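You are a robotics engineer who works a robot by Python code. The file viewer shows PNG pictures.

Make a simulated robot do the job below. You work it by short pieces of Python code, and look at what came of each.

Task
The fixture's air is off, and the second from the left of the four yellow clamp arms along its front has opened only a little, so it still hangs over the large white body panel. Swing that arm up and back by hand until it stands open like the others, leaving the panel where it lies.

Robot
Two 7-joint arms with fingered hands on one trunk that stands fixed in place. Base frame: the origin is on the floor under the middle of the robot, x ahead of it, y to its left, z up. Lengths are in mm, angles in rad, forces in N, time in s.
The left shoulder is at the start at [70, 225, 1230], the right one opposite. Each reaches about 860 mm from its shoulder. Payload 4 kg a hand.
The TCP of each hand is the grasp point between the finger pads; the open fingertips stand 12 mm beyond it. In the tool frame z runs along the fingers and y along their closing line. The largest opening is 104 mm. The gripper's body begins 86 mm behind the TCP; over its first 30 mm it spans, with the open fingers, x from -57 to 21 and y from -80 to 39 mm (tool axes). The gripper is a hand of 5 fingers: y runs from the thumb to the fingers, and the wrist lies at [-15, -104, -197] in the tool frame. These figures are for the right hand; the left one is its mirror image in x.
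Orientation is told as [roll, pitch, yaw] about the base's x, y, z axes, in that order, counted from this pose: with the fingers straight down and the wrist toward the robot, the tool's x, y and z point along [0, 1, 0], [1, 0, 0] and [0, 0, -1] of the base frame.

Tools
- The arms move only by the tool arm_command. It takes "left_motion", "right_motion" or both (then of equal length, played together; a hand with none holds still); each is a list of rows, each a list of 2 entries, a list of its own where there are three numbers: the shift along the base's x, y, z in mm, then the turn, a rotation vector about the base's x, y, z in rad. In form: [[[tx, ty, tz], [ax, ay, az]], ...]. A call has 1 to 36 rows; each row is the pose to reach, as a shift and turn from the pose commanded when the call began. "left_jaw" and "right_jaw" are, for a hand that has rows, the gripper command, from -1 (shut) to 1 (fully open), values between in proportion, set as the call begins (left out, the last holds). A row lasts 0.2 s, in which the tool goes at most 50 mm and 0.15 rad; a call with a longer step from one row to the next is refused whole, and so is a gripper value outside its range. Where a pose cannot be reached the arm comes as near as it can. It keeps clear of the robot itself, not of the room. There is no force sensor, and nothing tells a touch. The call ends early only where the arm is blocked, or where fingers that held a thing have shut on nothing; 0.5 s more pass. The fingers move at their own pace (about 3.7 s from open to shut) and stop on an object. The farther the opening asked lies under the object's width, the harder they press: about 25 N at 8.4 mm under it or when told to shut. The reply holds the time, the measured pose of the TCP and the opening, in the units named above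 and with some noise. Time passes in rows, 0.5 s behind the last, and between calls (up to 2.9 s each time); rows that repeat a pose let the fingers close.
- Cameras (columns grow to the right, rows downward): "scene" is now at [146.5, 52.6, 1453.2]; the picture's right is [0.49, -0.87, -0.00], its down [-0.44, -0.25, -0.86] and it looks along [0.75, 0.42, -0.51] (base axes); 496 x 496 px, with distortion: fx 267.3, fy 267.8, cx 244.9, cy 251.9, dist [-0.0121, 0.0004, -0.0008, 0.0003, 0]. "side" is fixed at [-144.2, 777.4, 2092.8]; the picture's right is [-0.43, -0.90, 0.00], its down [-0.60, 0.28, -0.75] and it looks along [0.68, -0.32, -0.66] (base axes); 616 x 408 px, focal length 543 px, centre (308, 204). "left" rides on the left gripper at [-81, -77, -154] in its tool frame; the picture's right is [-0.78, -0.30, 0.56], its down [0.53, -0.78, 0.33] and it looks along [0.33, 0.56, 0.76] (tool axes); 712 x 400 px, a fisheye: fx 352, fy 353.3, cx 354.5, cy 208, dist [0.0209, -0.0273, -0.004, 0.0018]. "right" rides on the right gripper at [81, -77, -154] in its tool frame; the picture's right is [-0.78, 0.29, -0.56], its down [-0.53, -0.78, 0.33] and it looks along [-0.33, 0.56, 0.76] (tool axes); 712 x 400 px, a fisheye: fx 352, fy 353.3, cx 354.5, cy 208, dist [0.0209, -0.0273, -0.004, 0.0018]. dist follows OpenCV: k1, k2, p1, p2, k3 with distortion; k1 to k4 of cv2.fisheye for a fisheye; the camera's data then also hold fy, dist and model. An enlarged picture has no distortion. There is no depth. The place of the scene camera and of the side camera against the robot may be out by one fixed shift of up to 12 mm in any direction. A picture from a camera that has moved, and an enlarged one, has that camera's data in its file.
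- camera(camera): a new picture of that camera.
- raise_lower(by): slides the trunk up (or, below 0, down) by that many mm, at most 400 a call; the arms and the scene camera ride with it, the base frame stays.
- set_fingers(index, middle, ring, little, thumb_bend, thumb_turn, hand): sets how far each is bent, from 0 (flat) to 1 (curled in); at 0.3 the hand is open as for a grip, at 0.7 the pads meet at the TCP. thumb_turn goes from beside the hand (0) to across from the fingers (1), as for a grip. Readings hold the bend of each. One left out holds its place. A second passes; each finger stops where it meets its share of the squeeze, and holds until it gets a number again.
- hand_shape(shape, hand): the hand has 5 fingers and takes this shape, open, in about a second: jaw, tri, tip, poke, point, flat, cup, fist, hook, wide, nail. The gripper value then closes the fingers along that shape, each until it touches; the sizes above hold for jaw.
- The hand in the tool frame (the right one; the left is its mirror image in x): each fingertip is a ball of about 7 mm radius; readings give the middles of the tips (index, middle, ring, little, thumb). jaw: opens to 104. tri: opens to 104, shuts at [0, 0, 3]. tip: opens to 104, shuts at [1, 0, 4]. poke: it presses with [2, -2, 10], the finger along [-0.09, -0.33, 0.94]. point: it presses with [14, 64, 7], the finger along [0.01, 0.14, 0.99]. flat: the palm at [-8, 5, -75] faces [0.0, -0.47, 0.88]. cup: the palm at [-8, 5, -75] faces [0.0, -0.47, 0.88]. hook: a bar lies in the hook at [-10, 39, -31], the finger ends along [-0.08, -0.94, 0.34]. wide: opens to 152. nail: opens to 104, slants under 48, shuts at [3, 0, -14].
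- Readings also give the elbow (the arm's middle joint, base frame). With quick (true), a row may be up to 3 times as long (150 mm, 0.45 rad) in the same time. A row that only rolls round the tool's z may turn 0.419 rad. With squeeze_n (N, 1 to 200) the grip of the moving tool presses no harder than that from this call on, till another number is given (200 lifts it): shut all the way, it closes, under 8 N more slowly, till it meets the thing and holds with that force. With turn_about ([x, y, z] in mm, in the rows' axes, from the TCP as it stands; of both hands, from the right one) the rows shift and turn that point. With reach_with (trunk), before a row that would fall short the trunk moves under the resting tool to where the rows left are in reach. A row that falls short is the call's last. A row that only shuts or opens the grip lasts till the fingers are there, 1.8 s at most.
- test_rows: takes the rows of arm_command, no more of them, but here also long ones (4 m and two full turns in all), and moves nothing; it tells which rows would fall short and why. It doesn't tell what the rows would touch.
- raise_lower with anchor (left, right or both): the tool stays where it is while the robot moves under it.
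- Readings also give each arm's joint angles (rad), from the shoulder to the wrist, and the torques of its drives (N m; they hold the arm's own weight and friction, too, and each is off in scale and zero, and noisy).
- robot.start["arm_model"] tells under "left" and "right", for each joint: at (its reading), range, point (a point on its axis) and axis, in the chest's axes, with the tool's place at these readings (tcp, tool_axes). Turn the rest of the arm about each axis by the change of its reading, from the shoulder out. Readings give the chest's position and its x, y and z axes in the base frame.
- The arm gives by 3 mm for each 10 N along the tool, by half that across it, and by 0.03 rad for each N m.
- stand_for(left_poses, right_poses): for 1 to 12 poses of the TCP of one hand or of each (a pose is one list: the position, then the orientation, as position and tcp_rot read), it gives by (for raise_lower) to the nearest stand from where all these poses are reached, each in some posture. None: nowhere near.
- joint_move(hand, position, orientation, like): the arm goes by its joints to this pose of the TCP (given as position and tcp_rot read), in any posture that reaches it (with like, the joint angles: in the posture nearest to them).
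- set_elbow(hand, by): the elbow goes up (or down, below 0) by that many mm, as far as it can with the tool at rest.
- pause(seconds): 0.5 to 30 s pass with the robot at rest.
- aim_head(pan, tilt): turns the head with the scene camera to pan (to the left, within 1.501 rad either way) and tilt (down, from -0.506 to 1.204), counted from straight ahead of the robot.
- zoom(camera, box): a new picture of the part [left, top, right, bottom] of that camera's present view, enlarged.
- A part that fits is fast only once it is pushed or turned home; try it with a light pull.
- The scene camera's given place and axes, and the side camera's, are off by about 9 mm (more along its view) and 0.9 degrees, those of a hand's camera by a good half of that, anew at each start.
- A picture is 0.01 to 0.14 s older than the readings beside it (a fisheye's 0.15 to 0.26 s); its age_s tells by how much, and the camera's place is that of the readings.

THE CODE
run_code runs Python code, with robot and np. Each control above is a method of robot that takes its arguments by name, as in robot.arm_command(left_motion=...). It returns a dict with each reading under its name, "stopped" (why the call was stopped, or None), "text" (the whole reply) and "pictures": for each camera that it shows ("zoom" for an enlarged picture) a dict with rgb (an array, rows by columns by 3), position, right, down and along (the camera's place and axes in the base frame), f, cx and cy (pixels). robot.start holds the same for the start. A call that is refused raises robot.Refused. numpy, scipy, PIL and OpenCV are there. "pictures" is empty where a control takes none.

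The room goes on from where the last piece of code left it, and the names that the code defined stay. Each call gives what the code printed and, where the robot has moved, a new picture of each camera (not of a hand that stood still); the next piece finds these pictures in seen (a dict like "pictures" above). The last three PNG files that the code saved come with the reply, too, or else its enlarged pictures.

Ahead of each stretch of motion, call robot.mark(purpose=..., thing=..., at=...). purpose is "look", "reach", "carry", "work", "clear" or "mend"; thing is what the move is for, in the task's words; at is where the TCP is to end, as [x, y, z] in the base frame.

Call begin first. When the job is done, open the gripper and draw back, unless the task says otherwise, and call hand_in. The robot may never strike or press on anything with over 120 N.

Request:
begin()

```text
The code runs in /workdir/runs/start0.
clock: 0.0
left_position: [286.4, 412.5, 1435.9]
left_tcp_rot: [0.004, 0.0, 0.002]
left_opening: 103.8
left_shape: jaw
left_bend: [0.3, 0.3, 0.3, 0.3, 0.3, 0.97]
left_fingertips: [[-5.5, 57.9, 3.3], [10.8, 58.9, 4.1], [28.5, 59.7, 0.1], [42.9, 56.2, -19.3], [0.4, -59.0, 2.0]]
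left_joint angles: [0.593, 2.229, 0.276, 1.644, 2.244, -1.691, 0.227]
left_joint torques: [0.29, 13.4, 5.31, -5.07, -0.25, 0.94, 0.09]
left_elbow: [-24.9, 482.7, 1410.3]
right_position: [369.4, 49.2, 1531.8]
right_tcp_rot: [0.001, 0.003, -0.001]
right_opening: 103.7
right_shape: jaw
right_bend: [0.3, 0.3, 0.3, 0.3, 0.3, 0.97]
right_fingertips: [[6.6, 57.7, 4.0], [-11.5, 59.4, 4.8], [-28.6, 58.8, 0.2], [-43.2, 56.6, -17.8], [0.1, -59.6, 2.2]]
right_joint angles: [2.658, -0.042, -1.33, 0.88, -1.344, 2.012, -2.114]
right_joint torques: [8.2, 6.23, 1.89, -3.5, -0.52, -0.45, 0.07]
right_elbow: [217.5, -193.8, 1522.2]
trunk travel left (down, up): [-725.0, 215.0]
chest position: [-0.2, -2.0, 1229.9]
chest axes: [[1.0, -0.0007, 0.0006], [0.0007, 1.0, 0.0014], [-0.0006, -0.0014, 1.0]]
head pan, tilt: [0.511, 0.532]
at 0 s; pictures: scene, right, left, side
```

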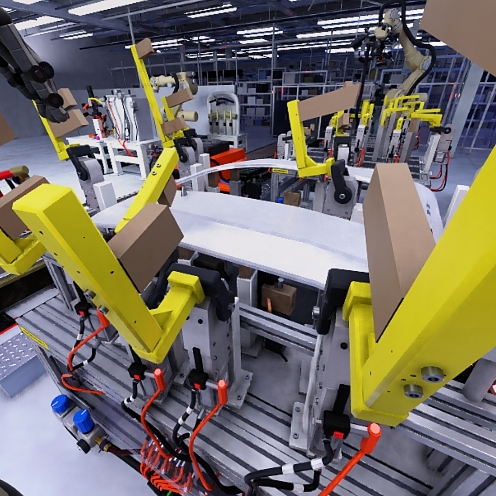

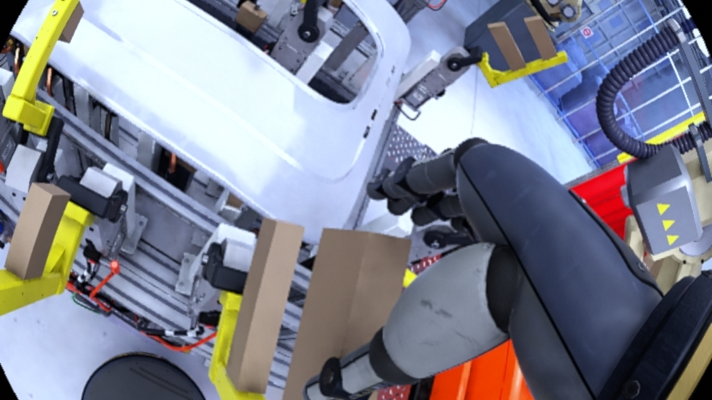

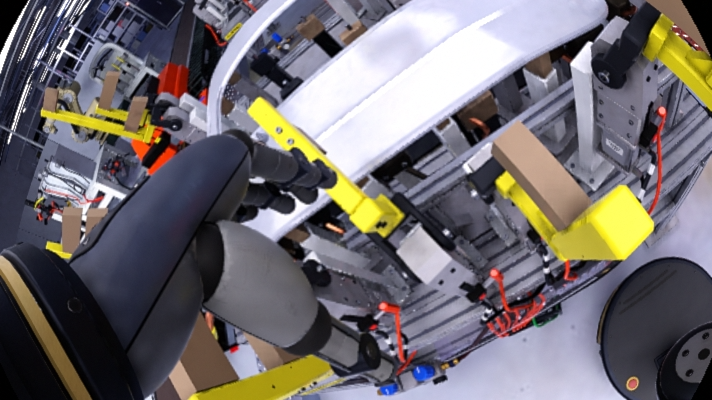

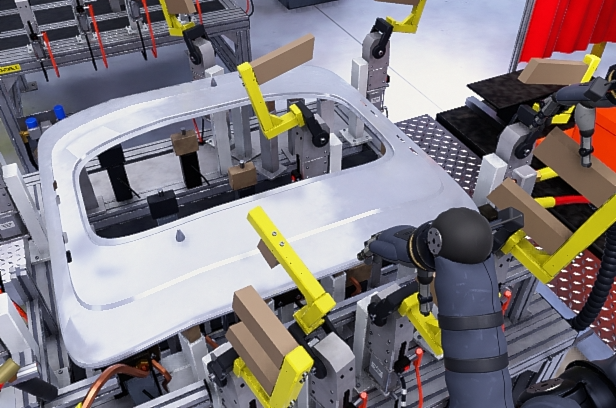

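```python
import numpy as np, json
from PIL import Image
print(robot.start.keys())
for k,v in robot.start['pictures'].items():
    print(k,{a:(b if a!='rgb' else b.shape) for a,b in v.items()})
print(json.dumps(robot.start['arm_model'],default=str))
z1=robot.zoom(camera='side',box=[200,180,400,408])
print(z1['text'])
Image.fromarray(z1['pictures']['zoom']['rgb']).save('z1.png')
z2=robot.zoom(camera='scene',box=[60,120,260,320])
Image.fromarray(z2['pictures']['zoom']['rgb']).save('z2.png')
z3=robot.zoom(camera='left',box=[220,70,500,330])
Image.fromarray(z3['pictures']['zoom']['rgb']).save('z3.png')
for z in (z1,z2,z3):
    print({a:(b if a!='rgb' else b.shape) for a,b in z['pictures']['zoom'].items()})
```

```text
dict_keys(['stopped', 'text', 'clock', 'left_position', 'left_tcp_rot', 'left_opening', 'left_shape', 'left_bend', 'left_fingertips', 'left_joint angles', 'left_joint torques', 'left_elbow', 'right_position', 'right_tcp_rot', 'right_opening', 'right_shape', 'right_bend', 'right_fingertips', 'right_joint angles', 'right_joint torques', 'right_elbow', 'trunk travel left (down, up)', 'chest position', 'chest axes', 'head pan, tilt', 'pictures', 'arm_model'])
scene {'position': array([ 146.5,   52.6, 1453.2]), 'right': array([ 0.4882, -0.8727, -0.0009]), 'down': array([-0.443 , -0.2469, -0.8619]), 'along': array([ 0.7519,  0.4212, -0.5071]), 'f': 267.3, 'cx': 244.9, 'cy': 251.9, 'fy': 267.8, 'dist': array([-0.0121,  0.0004, -0.0008,  0.0003,  0.    ]), 'model': 'radial', 'age_s': 0.028, 'rgb': (496, 496, 3)}
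right {'position': array([ 291. ,  130.5, 1686.2]), 'right': array([ 0.2945, -0.7778,  0.5553]), 'down': array([-0.7786, -0.5322, -0.3325]), 'along': array([ 0.5541, -0.3344, -0.7622]), 'f': 352.0, 'cx': 354.5, 'cy': 208.0, 'fy': 353.3, 'dist': array([ 0.0209, -0.0273, -0.004 ,  0.0018]), 'model': 'fisheye', 'age_s': 0.252, 'rgb': (400, 712, 3)}
left {'position': array([ 207.9,  330.4, 1590.4]), 'right': array([-0.2944, -0.7748, -0.5595]), 'down': array([-0.7765,  0.5352, -0.3326]), 'along': array([ 0.5571,  0.3366, -0.7591]), 'f': 352.0, 'cx': 354.5, 'cy': 208.0, 'fy': 353.3, 'dist': array([ 0.0209, -0.0273, -0.004 ,  0.0018]), 'model': 'fisheye', 'age_s': 0.179, 'rgb': (400, 712, 3)}
side {'position': array([-144.2,  777.4, 2092.8]), 'right': array([-0.4263, -0.9046,  0.    ]), 'down': array([-0.6005,  0.283 , -0.7479]), 'along': array([ 0.6765, -0.3188, -0.6638]), 'f': 542.6, 'cx': 308.0, 'cy': 204.0, 'age_s': 0.052, 'rgb': (408, 616, 3)}
{"left": {"at": [0.59394, 2.22861, 0.27594, 1.6434, 2.24449, -1.69087, 0.22707], "range": [[-1.15192, 2.96706], [-0.40143, 2.56563], [-2.56563, 2.56563], [0.03491, 2.51327], [-2.86234, 2.86234], [-2.00713, 2.00713], [-3.00197, 3.00197]], "point": [[70.6, 156.5, -0.2], [70.6, 226.5, -0.3], [36.8, 305.0, 49.8], [-28.6, 484.6, 180.9], [35.0, 478.1, 259.4], [182.6, 431.2, 402.4], [215.7, 431.2, 358.5]], "axis": [[0.0, -1.0, 0.0014], [0.8291, 0.0008, 0.5591], [0.3418, -0.7921, -0.5057], [0.6517, 0.5875, -0.4797], [-0.7001, 0.2226, -0.6784], [-0.1785, -0.9746, -0.1355], [-0.6025, -0.0006, 0.7981]], "slides": [false, false, false, false, false, false, false], "tcp": [287.2, 416.3, 205.2], "tool_axes": [[-0.0012, 1.0, -0.0002], [1.0, 0.0012, 0.0009], [0.0009, -0.0002, -1.0]]}, "right": {"at": [2.65883, -0.04224, -1.33012, 0.87947, -1.34355,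 2.01149, -2.1129], "range": [[-1.15192, 2.96706], [-0.40143, 2.56563], [-2.56563, 2.56563], [0.03491, 2.51327], [-2.86234, 2.86234], [-2.00713, 2.00713], [-3.00197, 3.00197]], "point": [[70.6, -153.5, 0.2], [70.6, -223.5, 0.3], [116.6, -219.2, 87.9], [219.2, -189.7, 293.7], [241.1, -124.5, 368.0], [266.1, 38.9, 498.7], [299.1, 38.8, 454.7]], "axis": [[0.0, -1.0, 0.0014], [0.8855, -0.0007, -0.4647], [0.4643, 0.0435, 0.8846], [-0.8553, -0.2375, 0.4605], [0.1187, 0.7753, 0.6203], [-0.6842, 0.5166, -0.5148], [0.6002, -0.0022, -0.7999]], "slides": [false, false, false, false, false, false, false], "tcp": [370.2, 53.5, 301.2], "tool_axes": [[0.0018, 1.0, -0.0013], [1.0, -0.0018, -0.002], [-0.002, -0.0013, -1.0]]}}
1.79 times; it has an f, cx and cy of its own
{'position': array([-144.2,  777.4, 2092.8]), 'right': array([-0.4263, -0.9046,  0.    ]), 'down': array([-0.6005,  0.283 , -0.7479]), 'along': array([ 0.6765, -0.3188, -0.6638]), 'f': 971.0, 'cx': 322.3, 'cy': 42.9, 'age_s': 0.052, 'rgb': (408, 616, 3)}
{'position': array([ 146.5,   52.6, 1453.2]), 'right': array([ 0.4882, -0.8727, -0.0009]), 'down': array([-0.443 , -0.2469, -0.8619]), 'along': array([ 0.7519,  0.4212, -0.5071]), 'f': 657.6, 'cx': 458.8, 'cy': 326.7, 'age_s': 0.028, 'rgb': (496, 496, 3)}
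{'position': array([ 207.9,  330.4, 1590.4]), 'right': array([-0.2944, -0.7748, -0.5595]), 'down': array([-0.7765,  0.5352, -0.3326]), 'along': array([ 0.5571,  0.3366, -0.7591]), 'f': 804.0, 'cx': 340.1, 'cy': 378.1, 'age_s': 0.179, 'rgb': (712, 712, 3)}
at 0 s; pictures: z1.png, z2.png, z3.png
```

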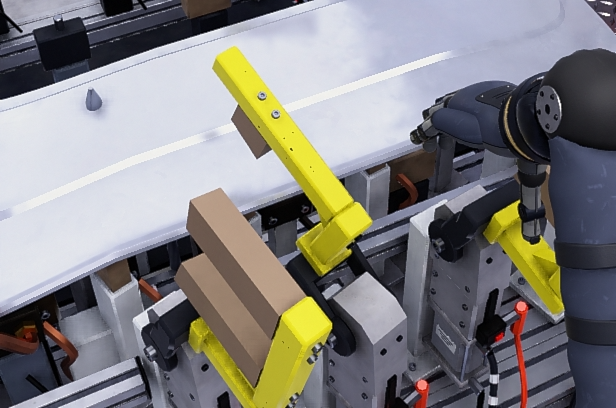

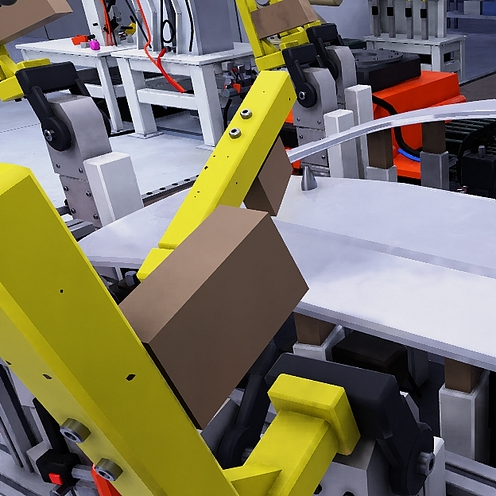

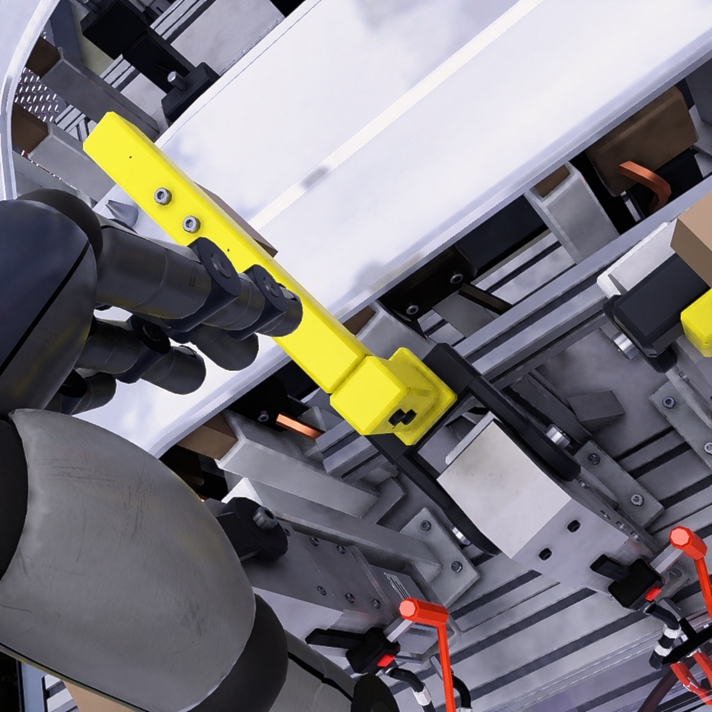

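```python
import cv2
from scipy.spatial.transform import Rotation as Rot
def ray(p,u,v):
    fy=p.get('fy',p['f'])
    if 'dist' in p and p.get('model')=='fisheye':
        K=np.array([[p['f'],0,p['cx']],[0,fy,p['cy']],[0,0,1]])
        xy=cv2.fisheye.undistortPoints(np.array([[[u,v]]],float),K,np.array(p['dist'],float))[0,0]
    elif 'dist' in p:
        K=np.array([[p['f'],0,p['cx']],[0,fy,p['cy']],[0,0,1]])
        xy=cv2.undistortPoints(np.array([[[u,v]]],float),K,np.array(p['dist'],float))[0,0]
    else:
        xy=[(u-p['cx'])/p['f'],(v-p['cy'])/fy]
    d=xy[0]*np.array(p['right'])+xy[1]*np.array(p['down'])+np.array(p['along'])
    return np.array(p['position'],float),d/np.linalg.norm(d)
def proj(p,P):
    P=np.atleast_2d(np.array(P,float))-np.array(p['position'])
    c=np.stack([P@p['right'],P@p['down'],P@p['along']],1)
    fy=p.get('fy',p['f'])
    K=np.array([[p['f'],0,p['cx']],[0,fy,p['cy']],[0,0,1]])
    if 'dist' in p and p.get('model')=='fisheye':
        r=np.hypot(c[:,0],c[:,1]); th=np.arctan2(r,c[:,2]); k=p['dist']
        td=th*(1+k[0]*th**2+k[1]*th**4+k[2]*th**6+k[3]*th**8)
        return np.stack([p['f']*td*c[:,0]/r+p['cx'],fy*td*c[:,1]/r+p['cy']],1)
    d=np.array(p['dist'],float) if 'dist' in p else np.zeros(5)
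    return cv2.projectPoints(c.reshape(-1,1,3),np.zeros(3),np.zeros(3),K,d)[0].reshape(-1,2)
def tri(*obs):
    A=np.zeros((3,3));b=np.zeros(3);rs=[]
    for p,u,v in obs:
        o,d=ray(p,u,v);M=np.eye(3)-np.outer(d,d);A+=M;b+=M@o;rs.append((o,M))
    X=np.linalg.solve(A,b)
    return X.round(1),[round(float(np.linalg.norm(M@(X-o))),1) for o,M in rs]
def Z(cam,box,name):
    p=robot.zoom(camera=cam,box=box)['pictures']['zoom']
    Image.fromarray(p['rgb']).save(name+'.png'); return p
Z1,Z2,Z3=[z['pictures']['zoom'] for z in (z1,z2,z3)]
print('bolt far',tri((Z1,262,96),(Z2,246,114),(Z3,162,196)))
print('bolt near',tri((Z1,275.5,114),(Z2,234.5,132.5),(Z3,191,223)))
S0=robot.start['pictures']
Z4=Z('right',[0,0,180,200],'z4')
Z5=Z('side',[270,270,390,400],'z5')
Z6=Z('left',[340,170,480,310],'z6')
```

```text
bolt far (array([ 582.3,  511.3, 1324.4]), [4.0, 6.0, 3.1])
bolt near (array([ 559.9,  504.6, 1313.6]), [3.8, 6.0, 2.9])
at 0 s; pictures: z4.png, z5.png, z6.png
```

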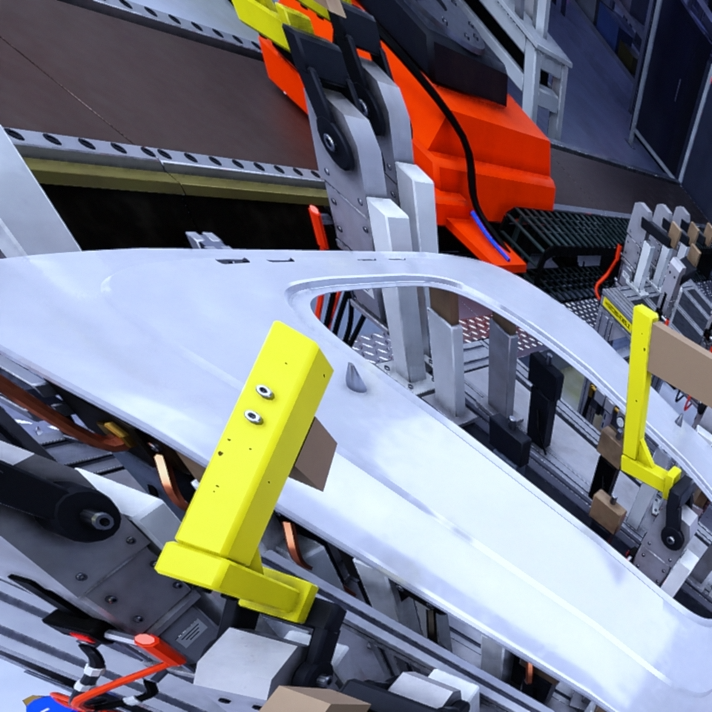

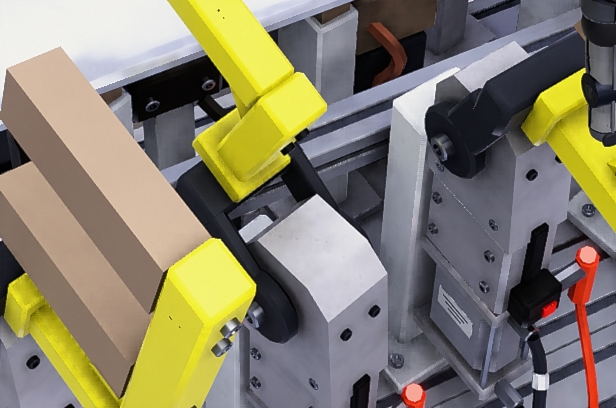

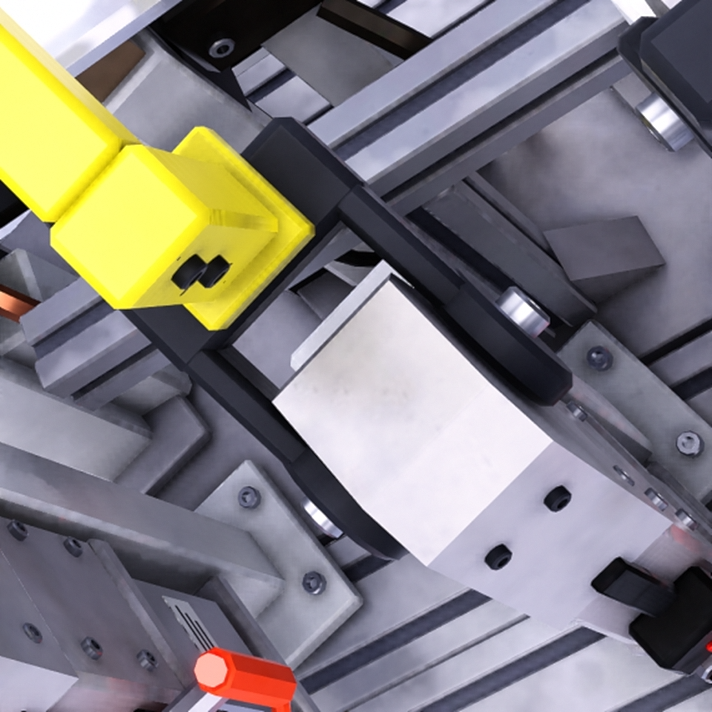

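```python
Z7=Z('side',[235,200,325,275],'z7')
Z8=Z('scene',[135,135,205,215],'z8')
Z9=Z('left',[240,85,320,165],'z9')
```

```text
at 0 s; pictures: z7.png, z8.png, z9.png
```

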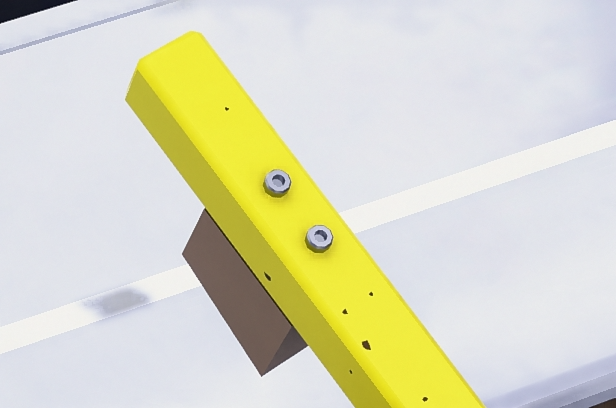

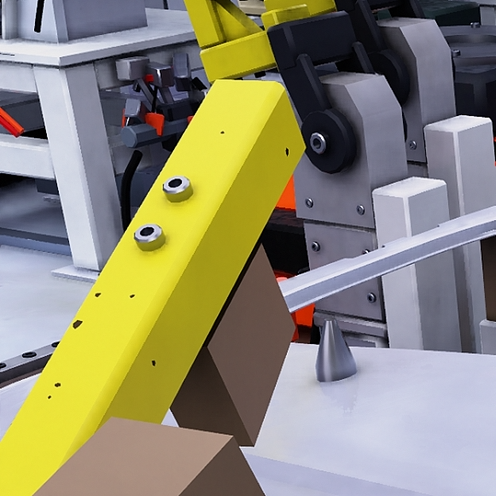

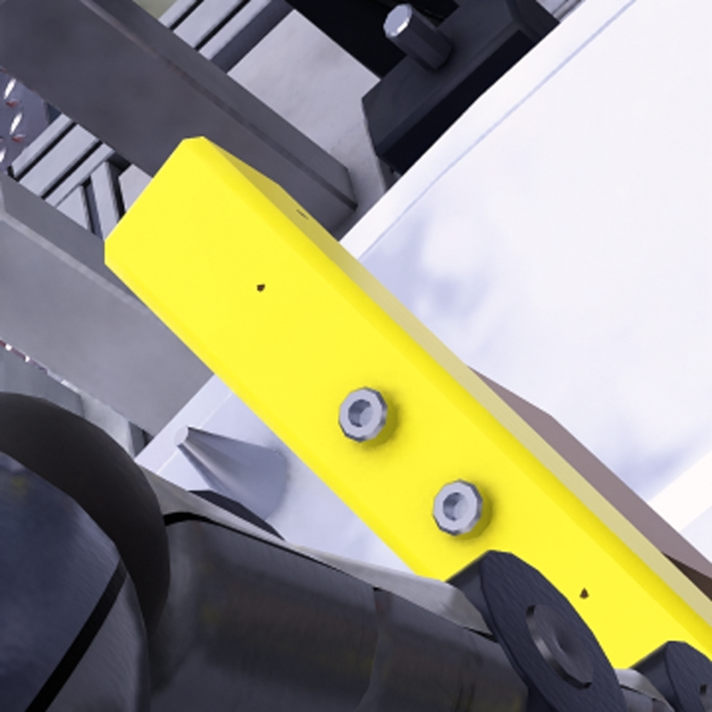

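```python
Z10=Z('left',[440,100,680,300],'z10')
Z11=Z('scene',[0,160,250,410],'z11')
Z12=Z('right',[0,130,200,330],'z12')
```

```text
at 0 s; pictures: z10.png, z11.png, z12.png
```

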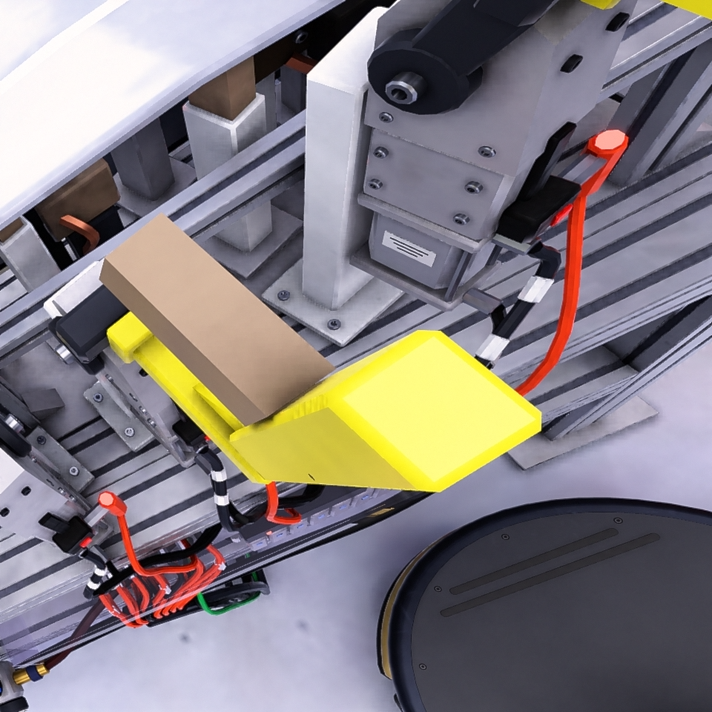

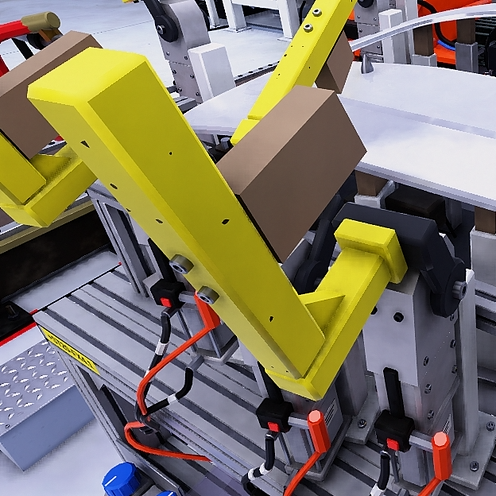

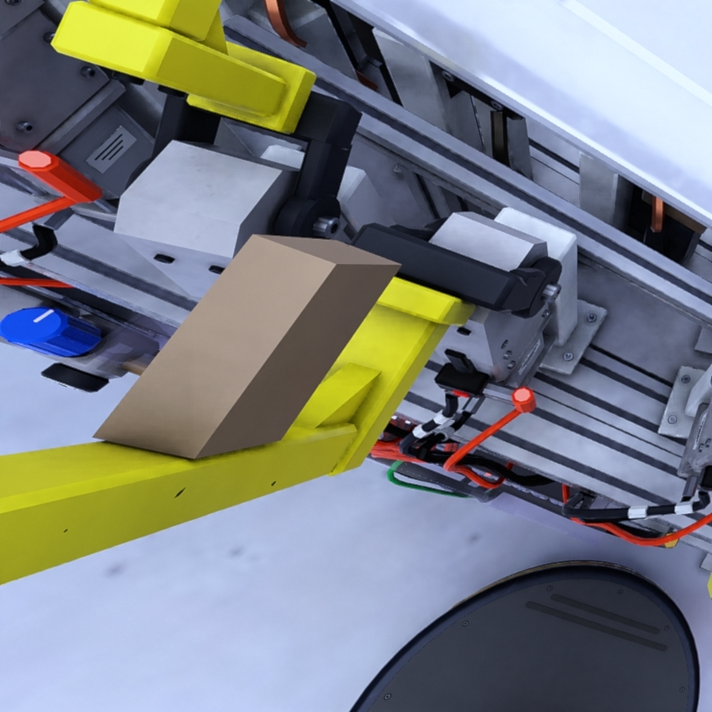

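```python
from scipy.optimize import least_squares
camof={}
for n,c in dict(Z1='side',Z2='scene',Z3='left',Z4='right',Z5='side',Z6='left',Z7='side',Z8='scene',Z9='left',Z10='left',Z11='scene',Z12='right').items():
    globals()[n]['cam']=c
for c in S0: S0[c]['cam']=c
PTS=dict(
 boltfar=[(Z7,277,181),(Z8,176.5,184),(Z9,362,413),(Z4,263.5,390.5)],
 boltnear=[(Z7,319.5,236),(Z8,147.5,232.5),(Z9,457,507),(Z4,252.5,415)],
 spA=[(Z7,227,108),(Z8,222,132),(Z9,261,287),(Z4,283,356)],
 spB=[(Z7,371,294),(Z8,132.5,296),(Z9,584,593)],
 cone=[(Z1,89.5,89),(Z8,330,322),(Z9,182,436),(Z4,350,364)],
 red2=[(Z5,414,391),(Z11,315,416),(Z10,106,499),(Z3,681,537)],
 red3=[(Z5,588,255),(Z11,441,439),(Z12,523,396)],
 red1=[(Z6,211,668),(Z12,35,159),(Z4,145,640)],
 red4=[(Z10,608,141),(S0['scene'],375,429),(S0['right'],114,265)],
 bFR=[(Z5,317,194),(Z6,393,274),(Z12,285,170)],
 bFL=[(Z5,252,244),(Z6,273,401),(Z12,173,141)],
 bRL=[(Z5,329,322),(Z6,428,567),(Z12,114,232)],
 bRR=[(Z5,386,273),(Z6,553,440),(Z12,236,256)],
 sL=[(Z5,346,336),(Z6,497,557),(Z12,164,258)],
 sR=[(Z5,374,311),(Z6,557,498),(Z12,216,269)],
)
cams=['scene','side','left','right']
sig={'scene':(9,.016),'side':(9,.016),'left':(4,.008),'right':(4,.008)}
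def corr(p,x):
    i=cams.index(p['cam']);d=x[6*i:6*i+6];R=Rot.from_rotvec(d[3:]).as_matrix()
    q=dict(p);q['position']=p['position']+d[:3]
    for k in('right','down','along'):q[k]=R@p[k]
    return q
def BA():
    names=list(PTS);X0=np.concatenate([np.zeros(24)]+[tri(*PTS[n])[0] for n in names])
    def res(x):
        r=[]
        for i,c in enumerate(cams):
            r+=list(x[6*i:6*i+3]/sig[c][0])+list(x[6*i+3:6*i+6]/sig[c][1])
        for j,n in enumerate(names):
            P=x[24+3*j:27+3*j]
            for p,u,v in PTS[n]:
                r+=list((proj(corr(p,x),P)[0]-[u,v])/1.5)
        return np.array(r)
    s=least_squares(res,X0,x_scale='jac',loss='soft_l1')
    return s.x,names
XB,names=BA()
for i,c in enumerate(cams):print(c,XB[6*i:6*i+3].round(1),XB[6*i+3:6*i+6].round(4))
def T(*obs): return tri(*[(corr(p,XB),u,v) for p,u,v in obs])
for n in names: print(n,T(*PTS[n]))
print('pivR',T((Z6,528,306),(Z12,331,225)))
print('pivL',T((Z6,318,522),(Z5,250,317)))
print('piv3L',T((Z5,438,149),(Z6,658,128)))
print('piv3R',T((Z12,555,293),(Z11,463,289)))
```

```text
scene [2.8 2.9 4. ] [ 0.005   0.0056 -0.002 ]
side [-1.1  4.6 -3.7] [-0.0013  0.0018 -0.0014]
left [-3.6 -1.1  1.2] [-0.0039  0.0048  0.0033]
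right [ 3.  -0.3 -1.3] [ 0.0061 -0.0082 -0.0042]
boltfar (array([ 579.1,  512.1, 1325.7]), [0.1, 0.2, 0.1, 0.2])
boltnear (array([ 556.5,  505.4, 1314.8]), [0.2, 0.3, 0.3, 0.5])
spA (array([ 611.8,  519. , 1338.3]), [1.2, 1.1, 1.3, 3.4])
spB (array([ 535.1,  494.6, 1299.8]), [0.1, 0.1, 0.1])
cone (array([ 817.2,  666. , 1190.2]), [1.2, 0.7, 0.7, 1.8])
red2 (array([369.8, 396.2, 950.3]), [0.5, 0.5, 0.7, 0.8])
red3 (array([388.3, 241. , 997.6]), [0.8, 0.9, 1.4])
red1 (array([ 399.1,  598.3, 1014.8]), [0.4, 0.4, 0.7])
red4 (array([ 313.3,  115.4, 1277.9]), [15.1, 99.9, 86.6])
bFR (array([ 445.7,  442.2, 1122.7]), [0.4, 0.6, 0.4])
bFL (array([ 431.1,  497.3, 1118.3]), [0.5, 0.9, 0.9])
bRL (array([ 363.6,  475.3, 1108.3]), [0.1, 0.3, 0.2])
bRR (array([ 380.4,  424.2, 1106.4]), [0.3, 0.7, 0.5])
sL (array([ 364.4,  461.6, 1081.4]), [0.5, 0.5, 0.2])
sR (array([ 371.3,  436.5, 1083.2]), [0.1, 0.3, 0.2])
pivR (array([ 434.8,  417.5, 1076.6]), [0.6, 0.6])
pivL (array([ 403.4,  512.2, 1080.9]), [0.1, 0.1])
piv3L (array([ 440.9,  350.7, 1124.8]), [0.3, 0.3])
piv3R (array([ 452.9,  251.4, 1129.8]), [0.1, 0.1])
at 0 s; pictures: none, as the robot has not moved
```

```python
PTS['red4']=PTS['red4'][:2]
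PTS['pivR']=[(Z6,528,306),(Z12,331,225)]
PTS['pivL']=[(Z6,318,522),(Z5,250,317)]
PTS['blk3a']=[(Z10,162,213),(Z12,401,264),(Z2,308,289)]
PTS['blk3b']=[(Z10,104,259),(Z12,335,239)]
XB,names=BA()
for i,c in enumerate(cams):print(c,XB[6*i:6*i+3].round(1),XB[6*i+3:6*i+6].round(4))
for n in names: print(n,T(*PTS[n]))
Z13=Z('side',[195,275,335,408],'z13');Z13['cam']='side'
Z14=Z('left',[140,290,360,400],'z14');Z14['cam']='left'
Z15=Z('scene',[0,160,120,290],'z15');Z15['cam']='scene'
```

```text
scene [1.7 2.9 7.2] [ 0.0007  0.0067 -0.0028]
side [-1.5  2.8 -3.2] [ 0.0012  0.0013 -0.0023]
left [-4.7 -0.4  1.1] [-0.0047  0.0033  0.0011]
right [ 4.6 -0.7 -1.8] [ 0.0066 -0.007  -0.0021]
boltfar (array([ 578.7,  511.5, 1326.2]), [0.1, 0.3, 0.1, 0.4])
boltnear (array([ 556.1,  504.9, 1315.3]), [0.2, 0.3, 0.3, 0.6])
spA (array([ 611.3,  518.5, 1338.8]), [1.2, 1.0, 1.3, 3.2])
spB (array([ 534.6,  494.2, 1300.4]), [0.1, 0.1, 0.1])
cone (array([ 817.1,  665.5, 1190.3]), [0.7, 0.5, 0.7, 0.6])
red2 (array([370.3, 396.2, 948.3]), [0.7, 0.4, 0.7, 0.7])
red3 (array([388.9, 240.9, 995.6]), [0.5, 0.8, 1.0])
red1 (array([ 398.6,  597. , 1016.6]), [0.6, 0.3, 0.9])
red4 (array([ 399.3,   -7.7, 1062.8]), [0.4, 0.4])
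bFR (array([ 445.7,  442.1, 1122.5]), [0.5, 0.7, 0.5])
bFL (array([ 431.1,  497.3, 1118.2]), [0.5, 1.0, 0.9])
bRL (array([ 363.8,  475.3, 1107.9]), [0.2, 0.4, 0.3])
bRR (array([ 380.6,  424.2, 1105.9]), [0.3, 0.7, 0.6])
sL (array([ 364.5,  461.7, 1080.9]), [0.6, 0.4, 0.2])
sR (array([ 371.4,  436.6, 1082.7]), [0.1, 0.3, 0.2])
pivR (array([ 434.8,  417.4, 1076.7]), [0.7, 0.7])
pivL (array([ 403.7,  512.2, 1080.4]), [0.1, 0.1])
blk3a (array([ 379.8,  271.8, 1306.9]), [6.6, 3.4, 6.3])
blk3b (array([ 376.6,  300.4, 1313.9]), [1.1, 1.1])
at 0 s; pictures: z13.png, z14.png, z15.png
```

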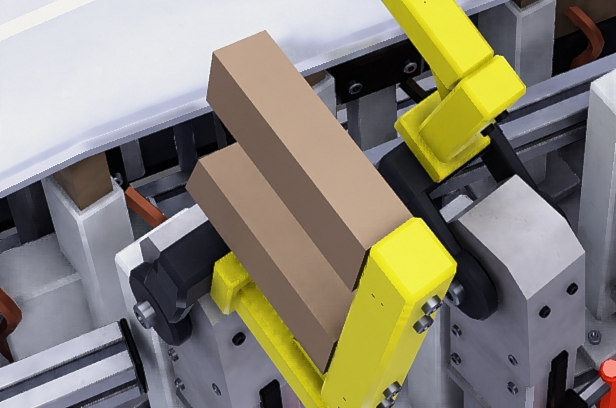

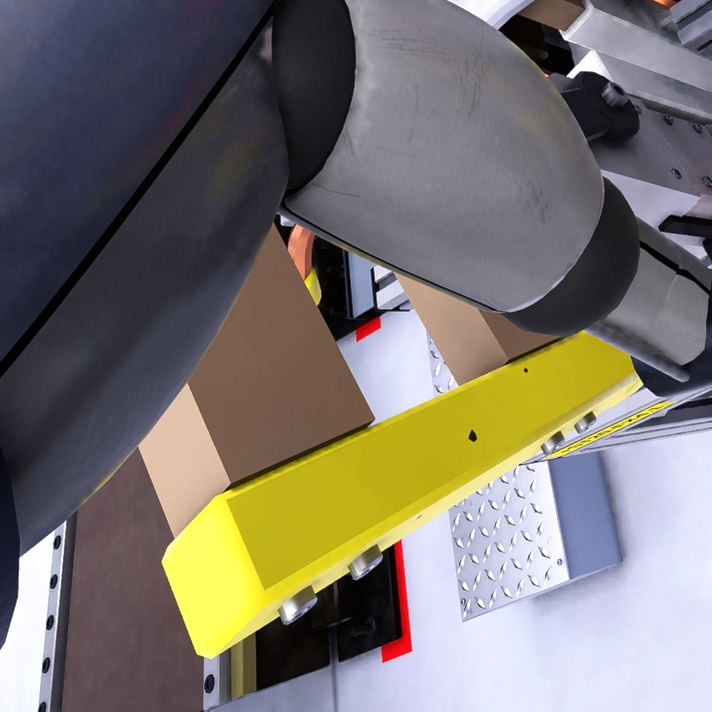

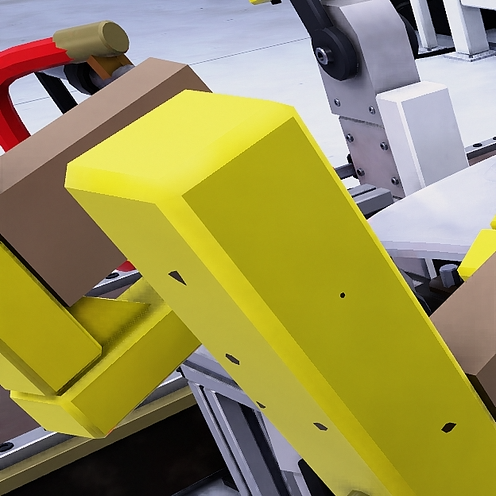

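```python
# arm 1
a=T((Z13,434,305),(Z14,299,609));b=T((Z13,424,325),(Z14,367,566));c=T((Z13,393,391),(Z14,553,445))
print('arm1 bolts',a,b,c); d=a[0]-c[0];print('dir',d,np.degrees(np.arctan2(d[2],-np.hypot(d[0],d[1]))),np.degrees(np.arctan2(-d[1],-d[0])))
print('arm1 tip corners',T((Z13,418,218),(Z14,226,492)),T((Z13,456,266),(Z14,268,590)),T((Z13,409,297),(Z14,205,657)),T((Z13,371,249),(Z14,163,558)))
print('arm1 block',T((Z13,266,31),(Z15,188,65)),T((Z13,214,52),(Z15,150,58)))
# arm 3 tip
print('arm3 tip',T((Z10,432,331),(Z15,297,108)),T((Z10,541,420),(Z15,178,203)),T((Z10,430,490),(Z15,66,176)),T((Z10,329,397),(Z15,188,90)))
a=T((Z10,432,331),(Z15,297,108))[0]; b=T((Z12,355,428),(Z11,324,338));print(b)
d=a-b[0];print('dir',d,np.degrees(np.arctan2(d[2],-np.hypot(d[0],d[1]))),np.degrees(np.arctan2(-d[1],-d[0])))
# target
print('tip top L',T((Z7,139,61),(Z8,215,81),(Z9,106,250),(Z4,275,321)))
print('tip top R',T((Z7,197,31),(Z8,283,83),(Z9,194,137),(Z4,318,344)))
print('tip bot R',T((Z8,305,148),(Z9,280,184),(Z4,333,372)))
print('blk far bot R',T((Z8,295,327),(Z4,337,445),(Z9,549,413)))
print('blk near bot R',T((Z8,254,446),(Z4,324,490)))
print('root top L',T((Z5,281,123),(Z6,118,308),(Z12,52,46)))
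print('root top R',T((Z5,327,104),(Z6,208,210),(Z12,145,76)))
print('root join L',T((Z5,256,102),(Z6,52,228),(Z4,170,541)))
print('root join R',T((Z5,298,72),(Z6,132,146),(Z4,232,560)))
```

```text
arm1 bolts (array([ 228.2,  605.9, 1398.6]), [0.6, 0.6]) (array([ 234.7,  608.2, 1372.9]), [0.6, 0.6]) (array([ 261.6,  614.6, 1271.3]), [0.2, 0.2])
dir [-33.4  -8.7 127.3] 105.16975238241537 14.599922339329211
arm1 tip corners (array([ 259.1,  599.9, 1423.8]), [0.0, 0.0]) (array([ 232.8,  592.9, 1416.4]), [0.1, 0.1]) (array([ 225. ,  619.3, 1418.5]), [1.4, 1.4]) (array([ 251. ,  626.8, 1426.3]), [0.8, 0.8])
arm1 block (array([ 419.4,  615.4, 1348.1]), [28.6, 28.6]) (array([ 417.8,  646.4, 1347.9]), [28.6, 28.6])
arm3 tip (array([ 254.1,  261.3, 1400.5]), [0.8, 0.8]) (array([ 227. ,  257.1, 1391.6]), [0.5, 0.5]) (array([ 222.5,  284.3, 1393.3]), [0.3, 0.3]) (array([ 249.8,  288.7, 1401.8]), [0.2, 0.2])
(array([ 307.8,  267.8, 1196.3]), [0.1, 0.1])
dir [-53.7  -6.5 204.2] 104.83671041734894 6.901667732063758
tip top L (array([ 635.3,  541.9, 1349.7]), [0.9, 0.5, 0.3, 0.8])
tip top R (array([ 643.8,  516. , 1349.5]), [0.5, 0.5, 0.6, 0.8])
tip bot R (array([ 651.8,  516.5, 1325. ]), [0.1, 0.8, 0.8])
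blk far bot R (array([ 625.7,  509.4, 1262.5]), [0.2, 1.4, 1.3])
blk near bot R (array([ 585.6,  499.7, 1228.6]), [0.8, 0.8])
root top L (array([ 418.9,  481.5, 1245.2]), [5.6, 2.8, 2.9])
root top R (array([ 425.5,  448.7, 1245. ]), [1.0, 0.7, 1.1])
root join L (array([ 442.8,  489.3, 1251. ]), [0.9, 1.8, 1.3])
root join R (array([ 452.1,  457.1, 1251.5]), [0.6, 1.2, 1.0])
at 0 s; pictures: none, as the robot has not moved
```

```python
AM=robot.start['arm_model']['left']
at=np.array(AM['at']);rng=np.array(AM['range']);pts=np.array(AM['point']);axs=np.array(AM['axis']);axs/=np.linalg.norm(axs,axis=1)[:,None]
tcp0=np.array(AM['tcp']);TA=np.array(AM['tool_axes']).T
CH=np.array(robot.start['chest position']);CA=np.array(robot.start['chest axes']).T
def fk(q,dz=0):
    R=CA.copy();t=CH+[0,0,dz];P=[];A=[]
    for i in range(7):
        P.append(R@pts[i]+t);A.append(R@axs[i])
        Ri=Rot.from_rotvec(axs[i]*(q[i]-at[i])).as_matrix()
        t=t+R@(pts[i]-Ri@pts[i]);R=R@Ri
    return R@tcp0+t,R@TA,np.array(P),np.array(A)
print(fk(at)[0],fk(at)[2].round())
PIV=np.array([419.2,464.8,1078.5]);AZ=np.radians(16.3)
U=np.array([np.cos(AZ),np.sin(AZ),0]);W=np.array([-np.sin(AZ),np.cos(AZ),0]);ZZ=np.array([0,0,1.])
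def armpt(th,s,n,w=0):
    t=np.radians(th);return PIV+U*(s*np.cos(t)-n*np.sin(t))+ZZ*(s*np.sin(t)+n*np.cos(t))+W*w
def toarm(th,P):
    t=np.radians(th);d=np.array(P)-PIV;u=d@U;z=d[...,2]
    return np.stack([u*np.cos(t)+z*np.sin(t),-u*np.sin(t)+z*np.cos(t),d@W],-1)
for n in('boltfar','boltnear','spA','spB','pivL','pivR','bFR','bFL','bRL','bRR'):print(n,toarm(25,T(*PTS[n])[0]).round(1))
for P in([635.3,541.9,1349.7],[643.8,516,1349.5],[651.8,516.5,1325],[625.7,509.4,1262.5],[585.6,499.7,1228.6],[442.8,489.3,1251],[452.1,457.1,1251.5]):print(toarm(25,P).round(1))
R0=np.array([[0,1,0],[1,0,0],[0,0,-1.]]).T
def Rt(r,p,y): return Rot.from_euler('xyz',[r,p,y]).as_matrix()@R0
p0=np.array(robot.start['left_position'])
Rg=Rt(0,0,AZ);tipoff=np.array([11,22,-10.])
rows=[]
for P in [armpt(25,345,175),armpt(25,345,105)]+[armpt(t,308,111) for t in (25,45,65,85,105)]:
    tcp=P-Rg@tipoff;print(tcp.round());rows.append([list(tcp-p0),[0,0,AZ]])
r=robot.test_rows(left_motion=rows);print(r)
print(robot.stand_for(left_poses=[list(p0+x[0])+[0,0,AZ] for x in rows]))
Z16=Z('side',[340,170,616,408],'z16')
Z17=Z('side',[470,50,616,300],'z17')
```

```text
[ 287.16829  413.81168 1435.85514] [[  71.  154. 1230.]
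 [  71.  224. 1230.]
 [  37.  303. 1280.]
 [ -29.  482. 1411.]
 [  35.  476. 1490.]
 [ 182.  429. 1633.]
 [ 216.  429. 1589.]]
boltfar [2.553e+02 1.543e+02 1.000e-01]
boltnear [2.294e+02 1.543e+02 1.000e-01]
spA [290.8 151.6  -2.4]
spB [201.6 150.8  -4.2]
pivL [-0.6  2.4 49.8]
pivR [  0.8  -2.3 -49.9]
bFR [ 35.9  31.8 -29.2]
bFL [35.4 27.3 27.9]
bRL [-33.1  47.9  25.6]
bRR [-32.3  45.3 -28.1]
[322.2 149.   13.3]
[322.9 148.4 -13.9]
[319.7 122.9 -15.7]
[268.7  77.7 -15.2]
[217.1  64.4 -13.2]
[ 99.7 143.9  16.9]
[ 99.8 144.4 -16.6]
[ 630.  515. 1373.]
[ 659.  523. 1309.]
[ 624.  513. 1299.]
[ 535.  487. 1365.]
[ 430.  456. 1395.]
[ 321.  425. 1385.]
[ 222.  396. 1337.]
{'stopped': None, 'text': 'every row is in reach\nleft fingertips at the last pose, as now bent (base frame): [[279.0, 408.0, 1334.0], [275.0, 425.0, 1333.0], [272.0, 441.0, 1337.0], [264.0, 455.0, 1356.0], [165.0, 381.0, 1335.0]]', 'every row is in reach': '', 'left fingertips at the last pose, as now bent (base frame)': [[279.0, 408.0, 1334.0], [275.0, 425.0, 1333.0], [272.0, 441.0, 1337.0], [264.0, 455.0, 1356.0], [165.0, 381.0, 1335.0]], 'pictures': {}}
{'stopped': None, 'text': 'by: 100.0', 'by': 100.0, 'pictures': {}}
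at 0 s; pictures: scene, side, z16.png, z17.png
```

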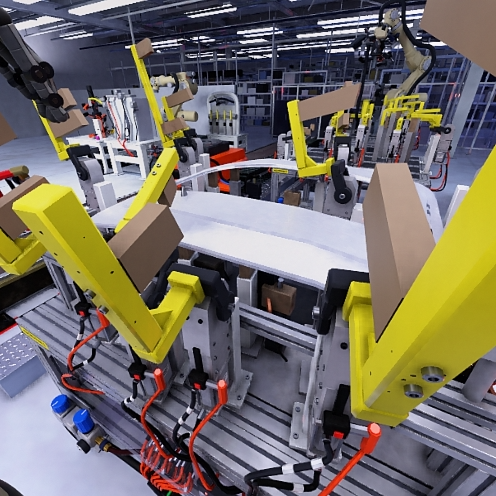

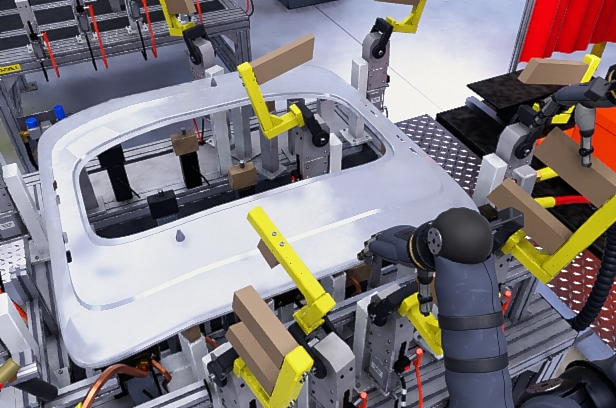

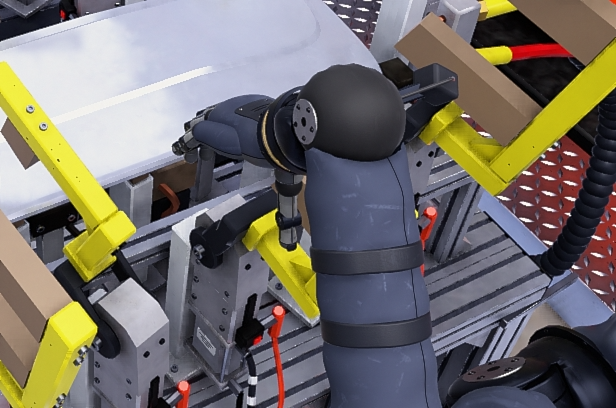

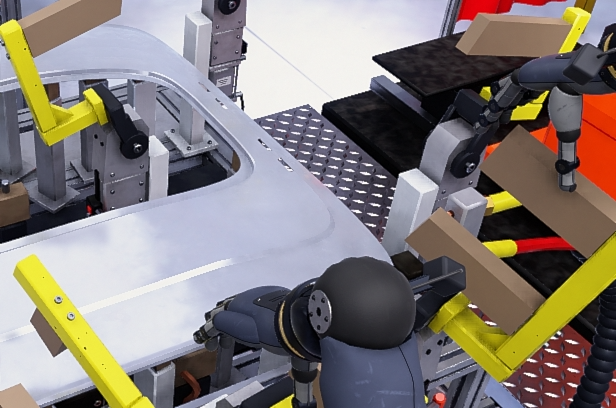

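```python
def jac(q,dz):
    p,R,P,A=fk(q,dz)
    return p,R,P,np.vstack([np.cross(A,p-P).T/1000,A.T])
def ik(q,pt,Rg,dz,it=30):
    q=q.copy()
    for _ in range(it):
        p,R,P,J=jac(q,dz)
        e=np.r_[(pt-p)/1000,Rot.from_matrix(Rg@R.T).as_rotvec()]
        if np.linalg.norm(e)<1e-5:break
        dq=J.T@np.linalg.solve(J@J.T+1e-5*np.eye(6),e)
        q=np.clip(q+dq,rng[:,0]+.03,rng[:,1]-.03)
    return q,np.linalg.norm(e)
def seg(a,b,n=25):return np.linspace(np.array(a,float),np.array(b,float),n)
OBS={'arm3':np.vstack([seg([238,273,1397],[293,281,1192]),seg([280,280,1290],[377,287,1310])]),
     'arm1':np.vstack([seg([242,610,1421],[300,625,1200]),seg([255,612,1410],[400,650,1445])])}
def clear(q,dz,th):
    p,R,P,A=fk(q,dz)
    L={'up':seg(P[1],P[3]),'fore':seg(P[3],P[5])}
    O=dict(OBS);O['tgt']=seg(armpt(th,80,134),armpt(th,323,134))
    return {l+'-'+o:int(np.linalg.norm(L[l][:,None]-O[o][None],axis=2).min()) for l in L for o in O}
def sim(way,dz,q0=None,verbose=True):
    q=at.copy() if q0 is None else q0.copy()
    p,R,_,_=fk(q,dz)
    for (pt,Rg,th) in way:
        rv=Rot.from_matrix(Rg@R.T).as_rotvec()
        for f in np.linspace(0,1,12)[1:]:
            q,e=ik(q,p+(pt-p)*f,Rot.from_rotvec(rv*f).as_matrix()@R,dz)
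        p,R=pt,Rg
        if verbose:print(th,pt.round(),'q',q.round(2),'e%.3f'%e,'elb',fk(q,dz)[2][3].round(),list(clear(q,dz,th).values()))
    return q
print(clear(at,0,25))
for dz in(0,100,150,200):
    print('dz',dz)
    way=[(P-Rg@tipoff,Rg,t) for P,t in [(armpt(25,345,175),25),(armpt(25,345,105),25)]+[(armpt(t,308,111),t) for t in (25,45,65,85,105)]]
    sim(way,dz)
```

```text
{'up-arm3': 211, 'up-arm1': 299, 'up-tgt': 430, 'fore-arm3': 268, 'fore-arm1': 247, 'fore-tgt': 458}
dz 0
25 [ 630.  515. 1373.] q [-0.71  2.54  0.57  0.47  2.28 -1.35 -0.03] e0.023 elb [ 265.  403. 1428.] [83, 207, 266, 136, 193, 254]
25 [ 659.  523. 1309.] q [-0.8   2.5   0.6   0.57  2.24 -1.21  0.01] e0.000 elb [ 276.  413. 1408.] [85, 199, 242, 145, 185, 194]
25 [ 624.  513. 1299.] q [-0.59  2.38  0.51  0.93  2.14 -1.13  0.17] e0.000 elb [ 222.  444. 1425.] [119, 167, 286, 174, 160, 200]
45 [ 535.  487. 1365.] q [-0.23  2.32  0.43  1.21  2.06 -1.27  0.29] e0.000 elb [ 140.  460. 1452.] [158, 184, 312, 207, 160, 200]
65 [ 430.  456. 1395.] q [ 0.16  2.25  0.34  1.51  2.02 -1.45  0.42] e0.000 elb [  55.  478. 1442.] [194, 229, 312, 226, 184, 198]
85 [ 321.  425. 1385.] q [ 0.58  2.15  0.24  1.82  2.02 -1.64  0.56] e0.000 elb [ -15.  498. 1395.] [210, 281, 288, 224, 220, 197]
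105 [ 222.  396. 1337.] q [ 1.1   2.04  0.05  2.13  2.09 -1.86  0.72] e0.000 elb [ -55.  518. 1316.] [211, 327, 221, 212, 261, 187]
dz 100
25 [ 630.  515. 1373.] q [-0.6   2.39  0.42  0.98  2.19 -1.04  0.17] e0.000 elb [ 224.  444. 1524.] [112, 195, 354, 213, 193, 264]
25 [ 659.  523. 1309.] q [-0.75  2.38  0.44  0.95  2.2  -0.92  0.16] e0.000 elb [ 250.  446. 1497.] [100, 180, 321, 200, 179, 194]
25 [ 624.  513. 1299.] q [-0.58  2.31  0.33  1.2   2.1  -0.86  0.29] e0.000 elb [ 211.  463. 1510.] [120, 174, 351, 222, 166, 200]
45 [ 535.  487. 1365.] q [-0.14  2.26  0.18  1.51  2.01 -1.01  0.42] e0.000 elb [ 121.  477. 1538.] [154, 214, 366, 251, 184, 200]
65 [ 430.  456. 1395.] q [ 0.33  2.23 -0.01  1.82  1.97 -1.16  0.52] e0.000 elb [  24.  485. 1528.] [178, 272, 357, 252, 212, 198]
85 [ 321.  425. 1385.] q [ 0.82  2.28 -0.25  2.13  2.02 -1.28  0.57] e0.000 elb [ -72.  477. 1488.] [185, 341, 313, 231, 249, 200]
105 [ 222.  396. 1337.] q [ 1.28  2.46 -0.5   2.43  2.12 -1.34  0.52] e0.000 elb [-165.  439. 1418.] [185, 403, 231, 212, 284, 205]
dz 150
25 [ 630.  515. 1373.] q [-0.61  2.33  0.4   1.11  2.11 -0.93  0.25] e0.000 elb [ 218.  459. 1561.] [129, 207, 384, 248, 203, 264]
25 [ 659.  523. 1309.] q [-0.78  2.33  0.43  1.04  2.13 -0.81  0.23] e0.000 elb [ 249.  457. 1533.] [114, 189, 350, 228, 180, 194]
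25 [ 624.  513. 1299.] q [-0.63  2.27  0.31  1.27  2.02 -0.75  0.36] e0.000 elb [ 214.  472. 1546.] [130, 188, 376, 247, 174, 200]
45 [ 535.  487. 1365.] q [-0.15  2.21  0.12  1.61  1.91 -0.9   0.5 ] e0.000 elb [ 120.  487. 1575.] [158, 231, 390, 270, 196, 200]
65 [ 430.  456. 1395.] q [ 0.37  2.21 -0.14  1.94  1.89 -1.05  0.58] e0.000 elb [  19.  492. 1568.] [173, 291, 377, 261, 222, 198]
85 [ 321.  425. 1385.] q [ 0.86  2.34 -0.42  2.26  1.96 -1.11  0.59] e0.000 elb [ -86.  468. 1540.] [175, 360, 320, 231, 256, 200]
105 [ 222.  396. 1337.] q [ 1.33  2.54 -0.69  2.48  2.01 -1.2   0.5 ] e0.075 elb [-182.  423. 1458.] [175, 409, 232, 231, 278, 217]
dz 200
25 [ 630.  515. 1373.] q [-0.64  2.28  0.38  1.2   2.03 -0.83  0.32] e0.000 elb [ 218.  470. 1595.] [150, 225, 412, 279, 209, 264]
25 [ 659.  523. 1309.] q [-0.85  2.3   0.43  1.1   2.07 -0.71  0.29] e0.000 elb [ 252.  465. 1565.] [136, 204, 377, 255, 183, 194]
25 [ 624.  513. 1299.] q [-0.7   2.25  0.3   1.32  1.95 -0.65  0.43] e0.000 elb [ 221.  478. 1579.] [147, 207, 401, 270, 177, 200]
45 [ 535.  487. 1365.] q [-0.18  2.18  0.06  1.68  1.81 -0.8   0.58] e0.000 elb [ 125.  495. 1613.] [170, 252, 416, 286, 211, 200]
65 [ 430.  456. 1395.] q [ 0.37  2.21 -0.27  2.03  1.79 -0.91  0.66] e0.000 elb [  20.  493. 1616.] [177, 314, 397, 268, 235, 198]
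85 [ 321.  425. 1385.] q [ 0.82  2.4  -0.58  2.36  1.87 -0.91  0.63] e0.000 elb [ -90.  455. 1603.] [177, 381, 325, 231, 258, 200]
105 [ 222.  396. 1337.] q [ 1.47  2.54 -0.94  2.48  1.82 -1.18  0.52] e0.186 elb [-189.  426. 1469.] [177, 410, 242, 260, 264, 231]
at 0 s; pictures: none, as the robot has not moved
```

```python
Z17['cam']='side';Z16['cam']='side'
Z18=Z('right',[200,200,420,400],'z18');Z18['cam']='right'
Z19=Z('scene',[330,0,496,440],'z19');Z19['cam']='scene'
print(T((Z17,520,123),(S0['right'],412,236)),T((Z17,503,130),(S0['right'],366,231)),T((Z17,480,168),(S0['right'],323,228),(S0['scene'],420,27)))
print(T((Z17,440,208),(S0['right'],304,226),(S0['scene'],407,163)))
print(T((Z16,497,195),(S0['scene'],352,415)))
```

```text
(array([ 395.3,   37.6, 1556.5]), [0.1, 0.1]) (array([ 387. ,   65.1, 1556.7]), [4.4, 4.4]) (array([ 405.1,   64.2, 1498.3]), [0.3, 0.4, 0.2])
(array([ 453.2,   48.5, 1401.2]), [1.0, 0.5, 1.4])
(array([ 292.4,   37.5, 1236.6]), [0.2, 0.2])
at 0 s; pictures: z18.png, z19.png
```

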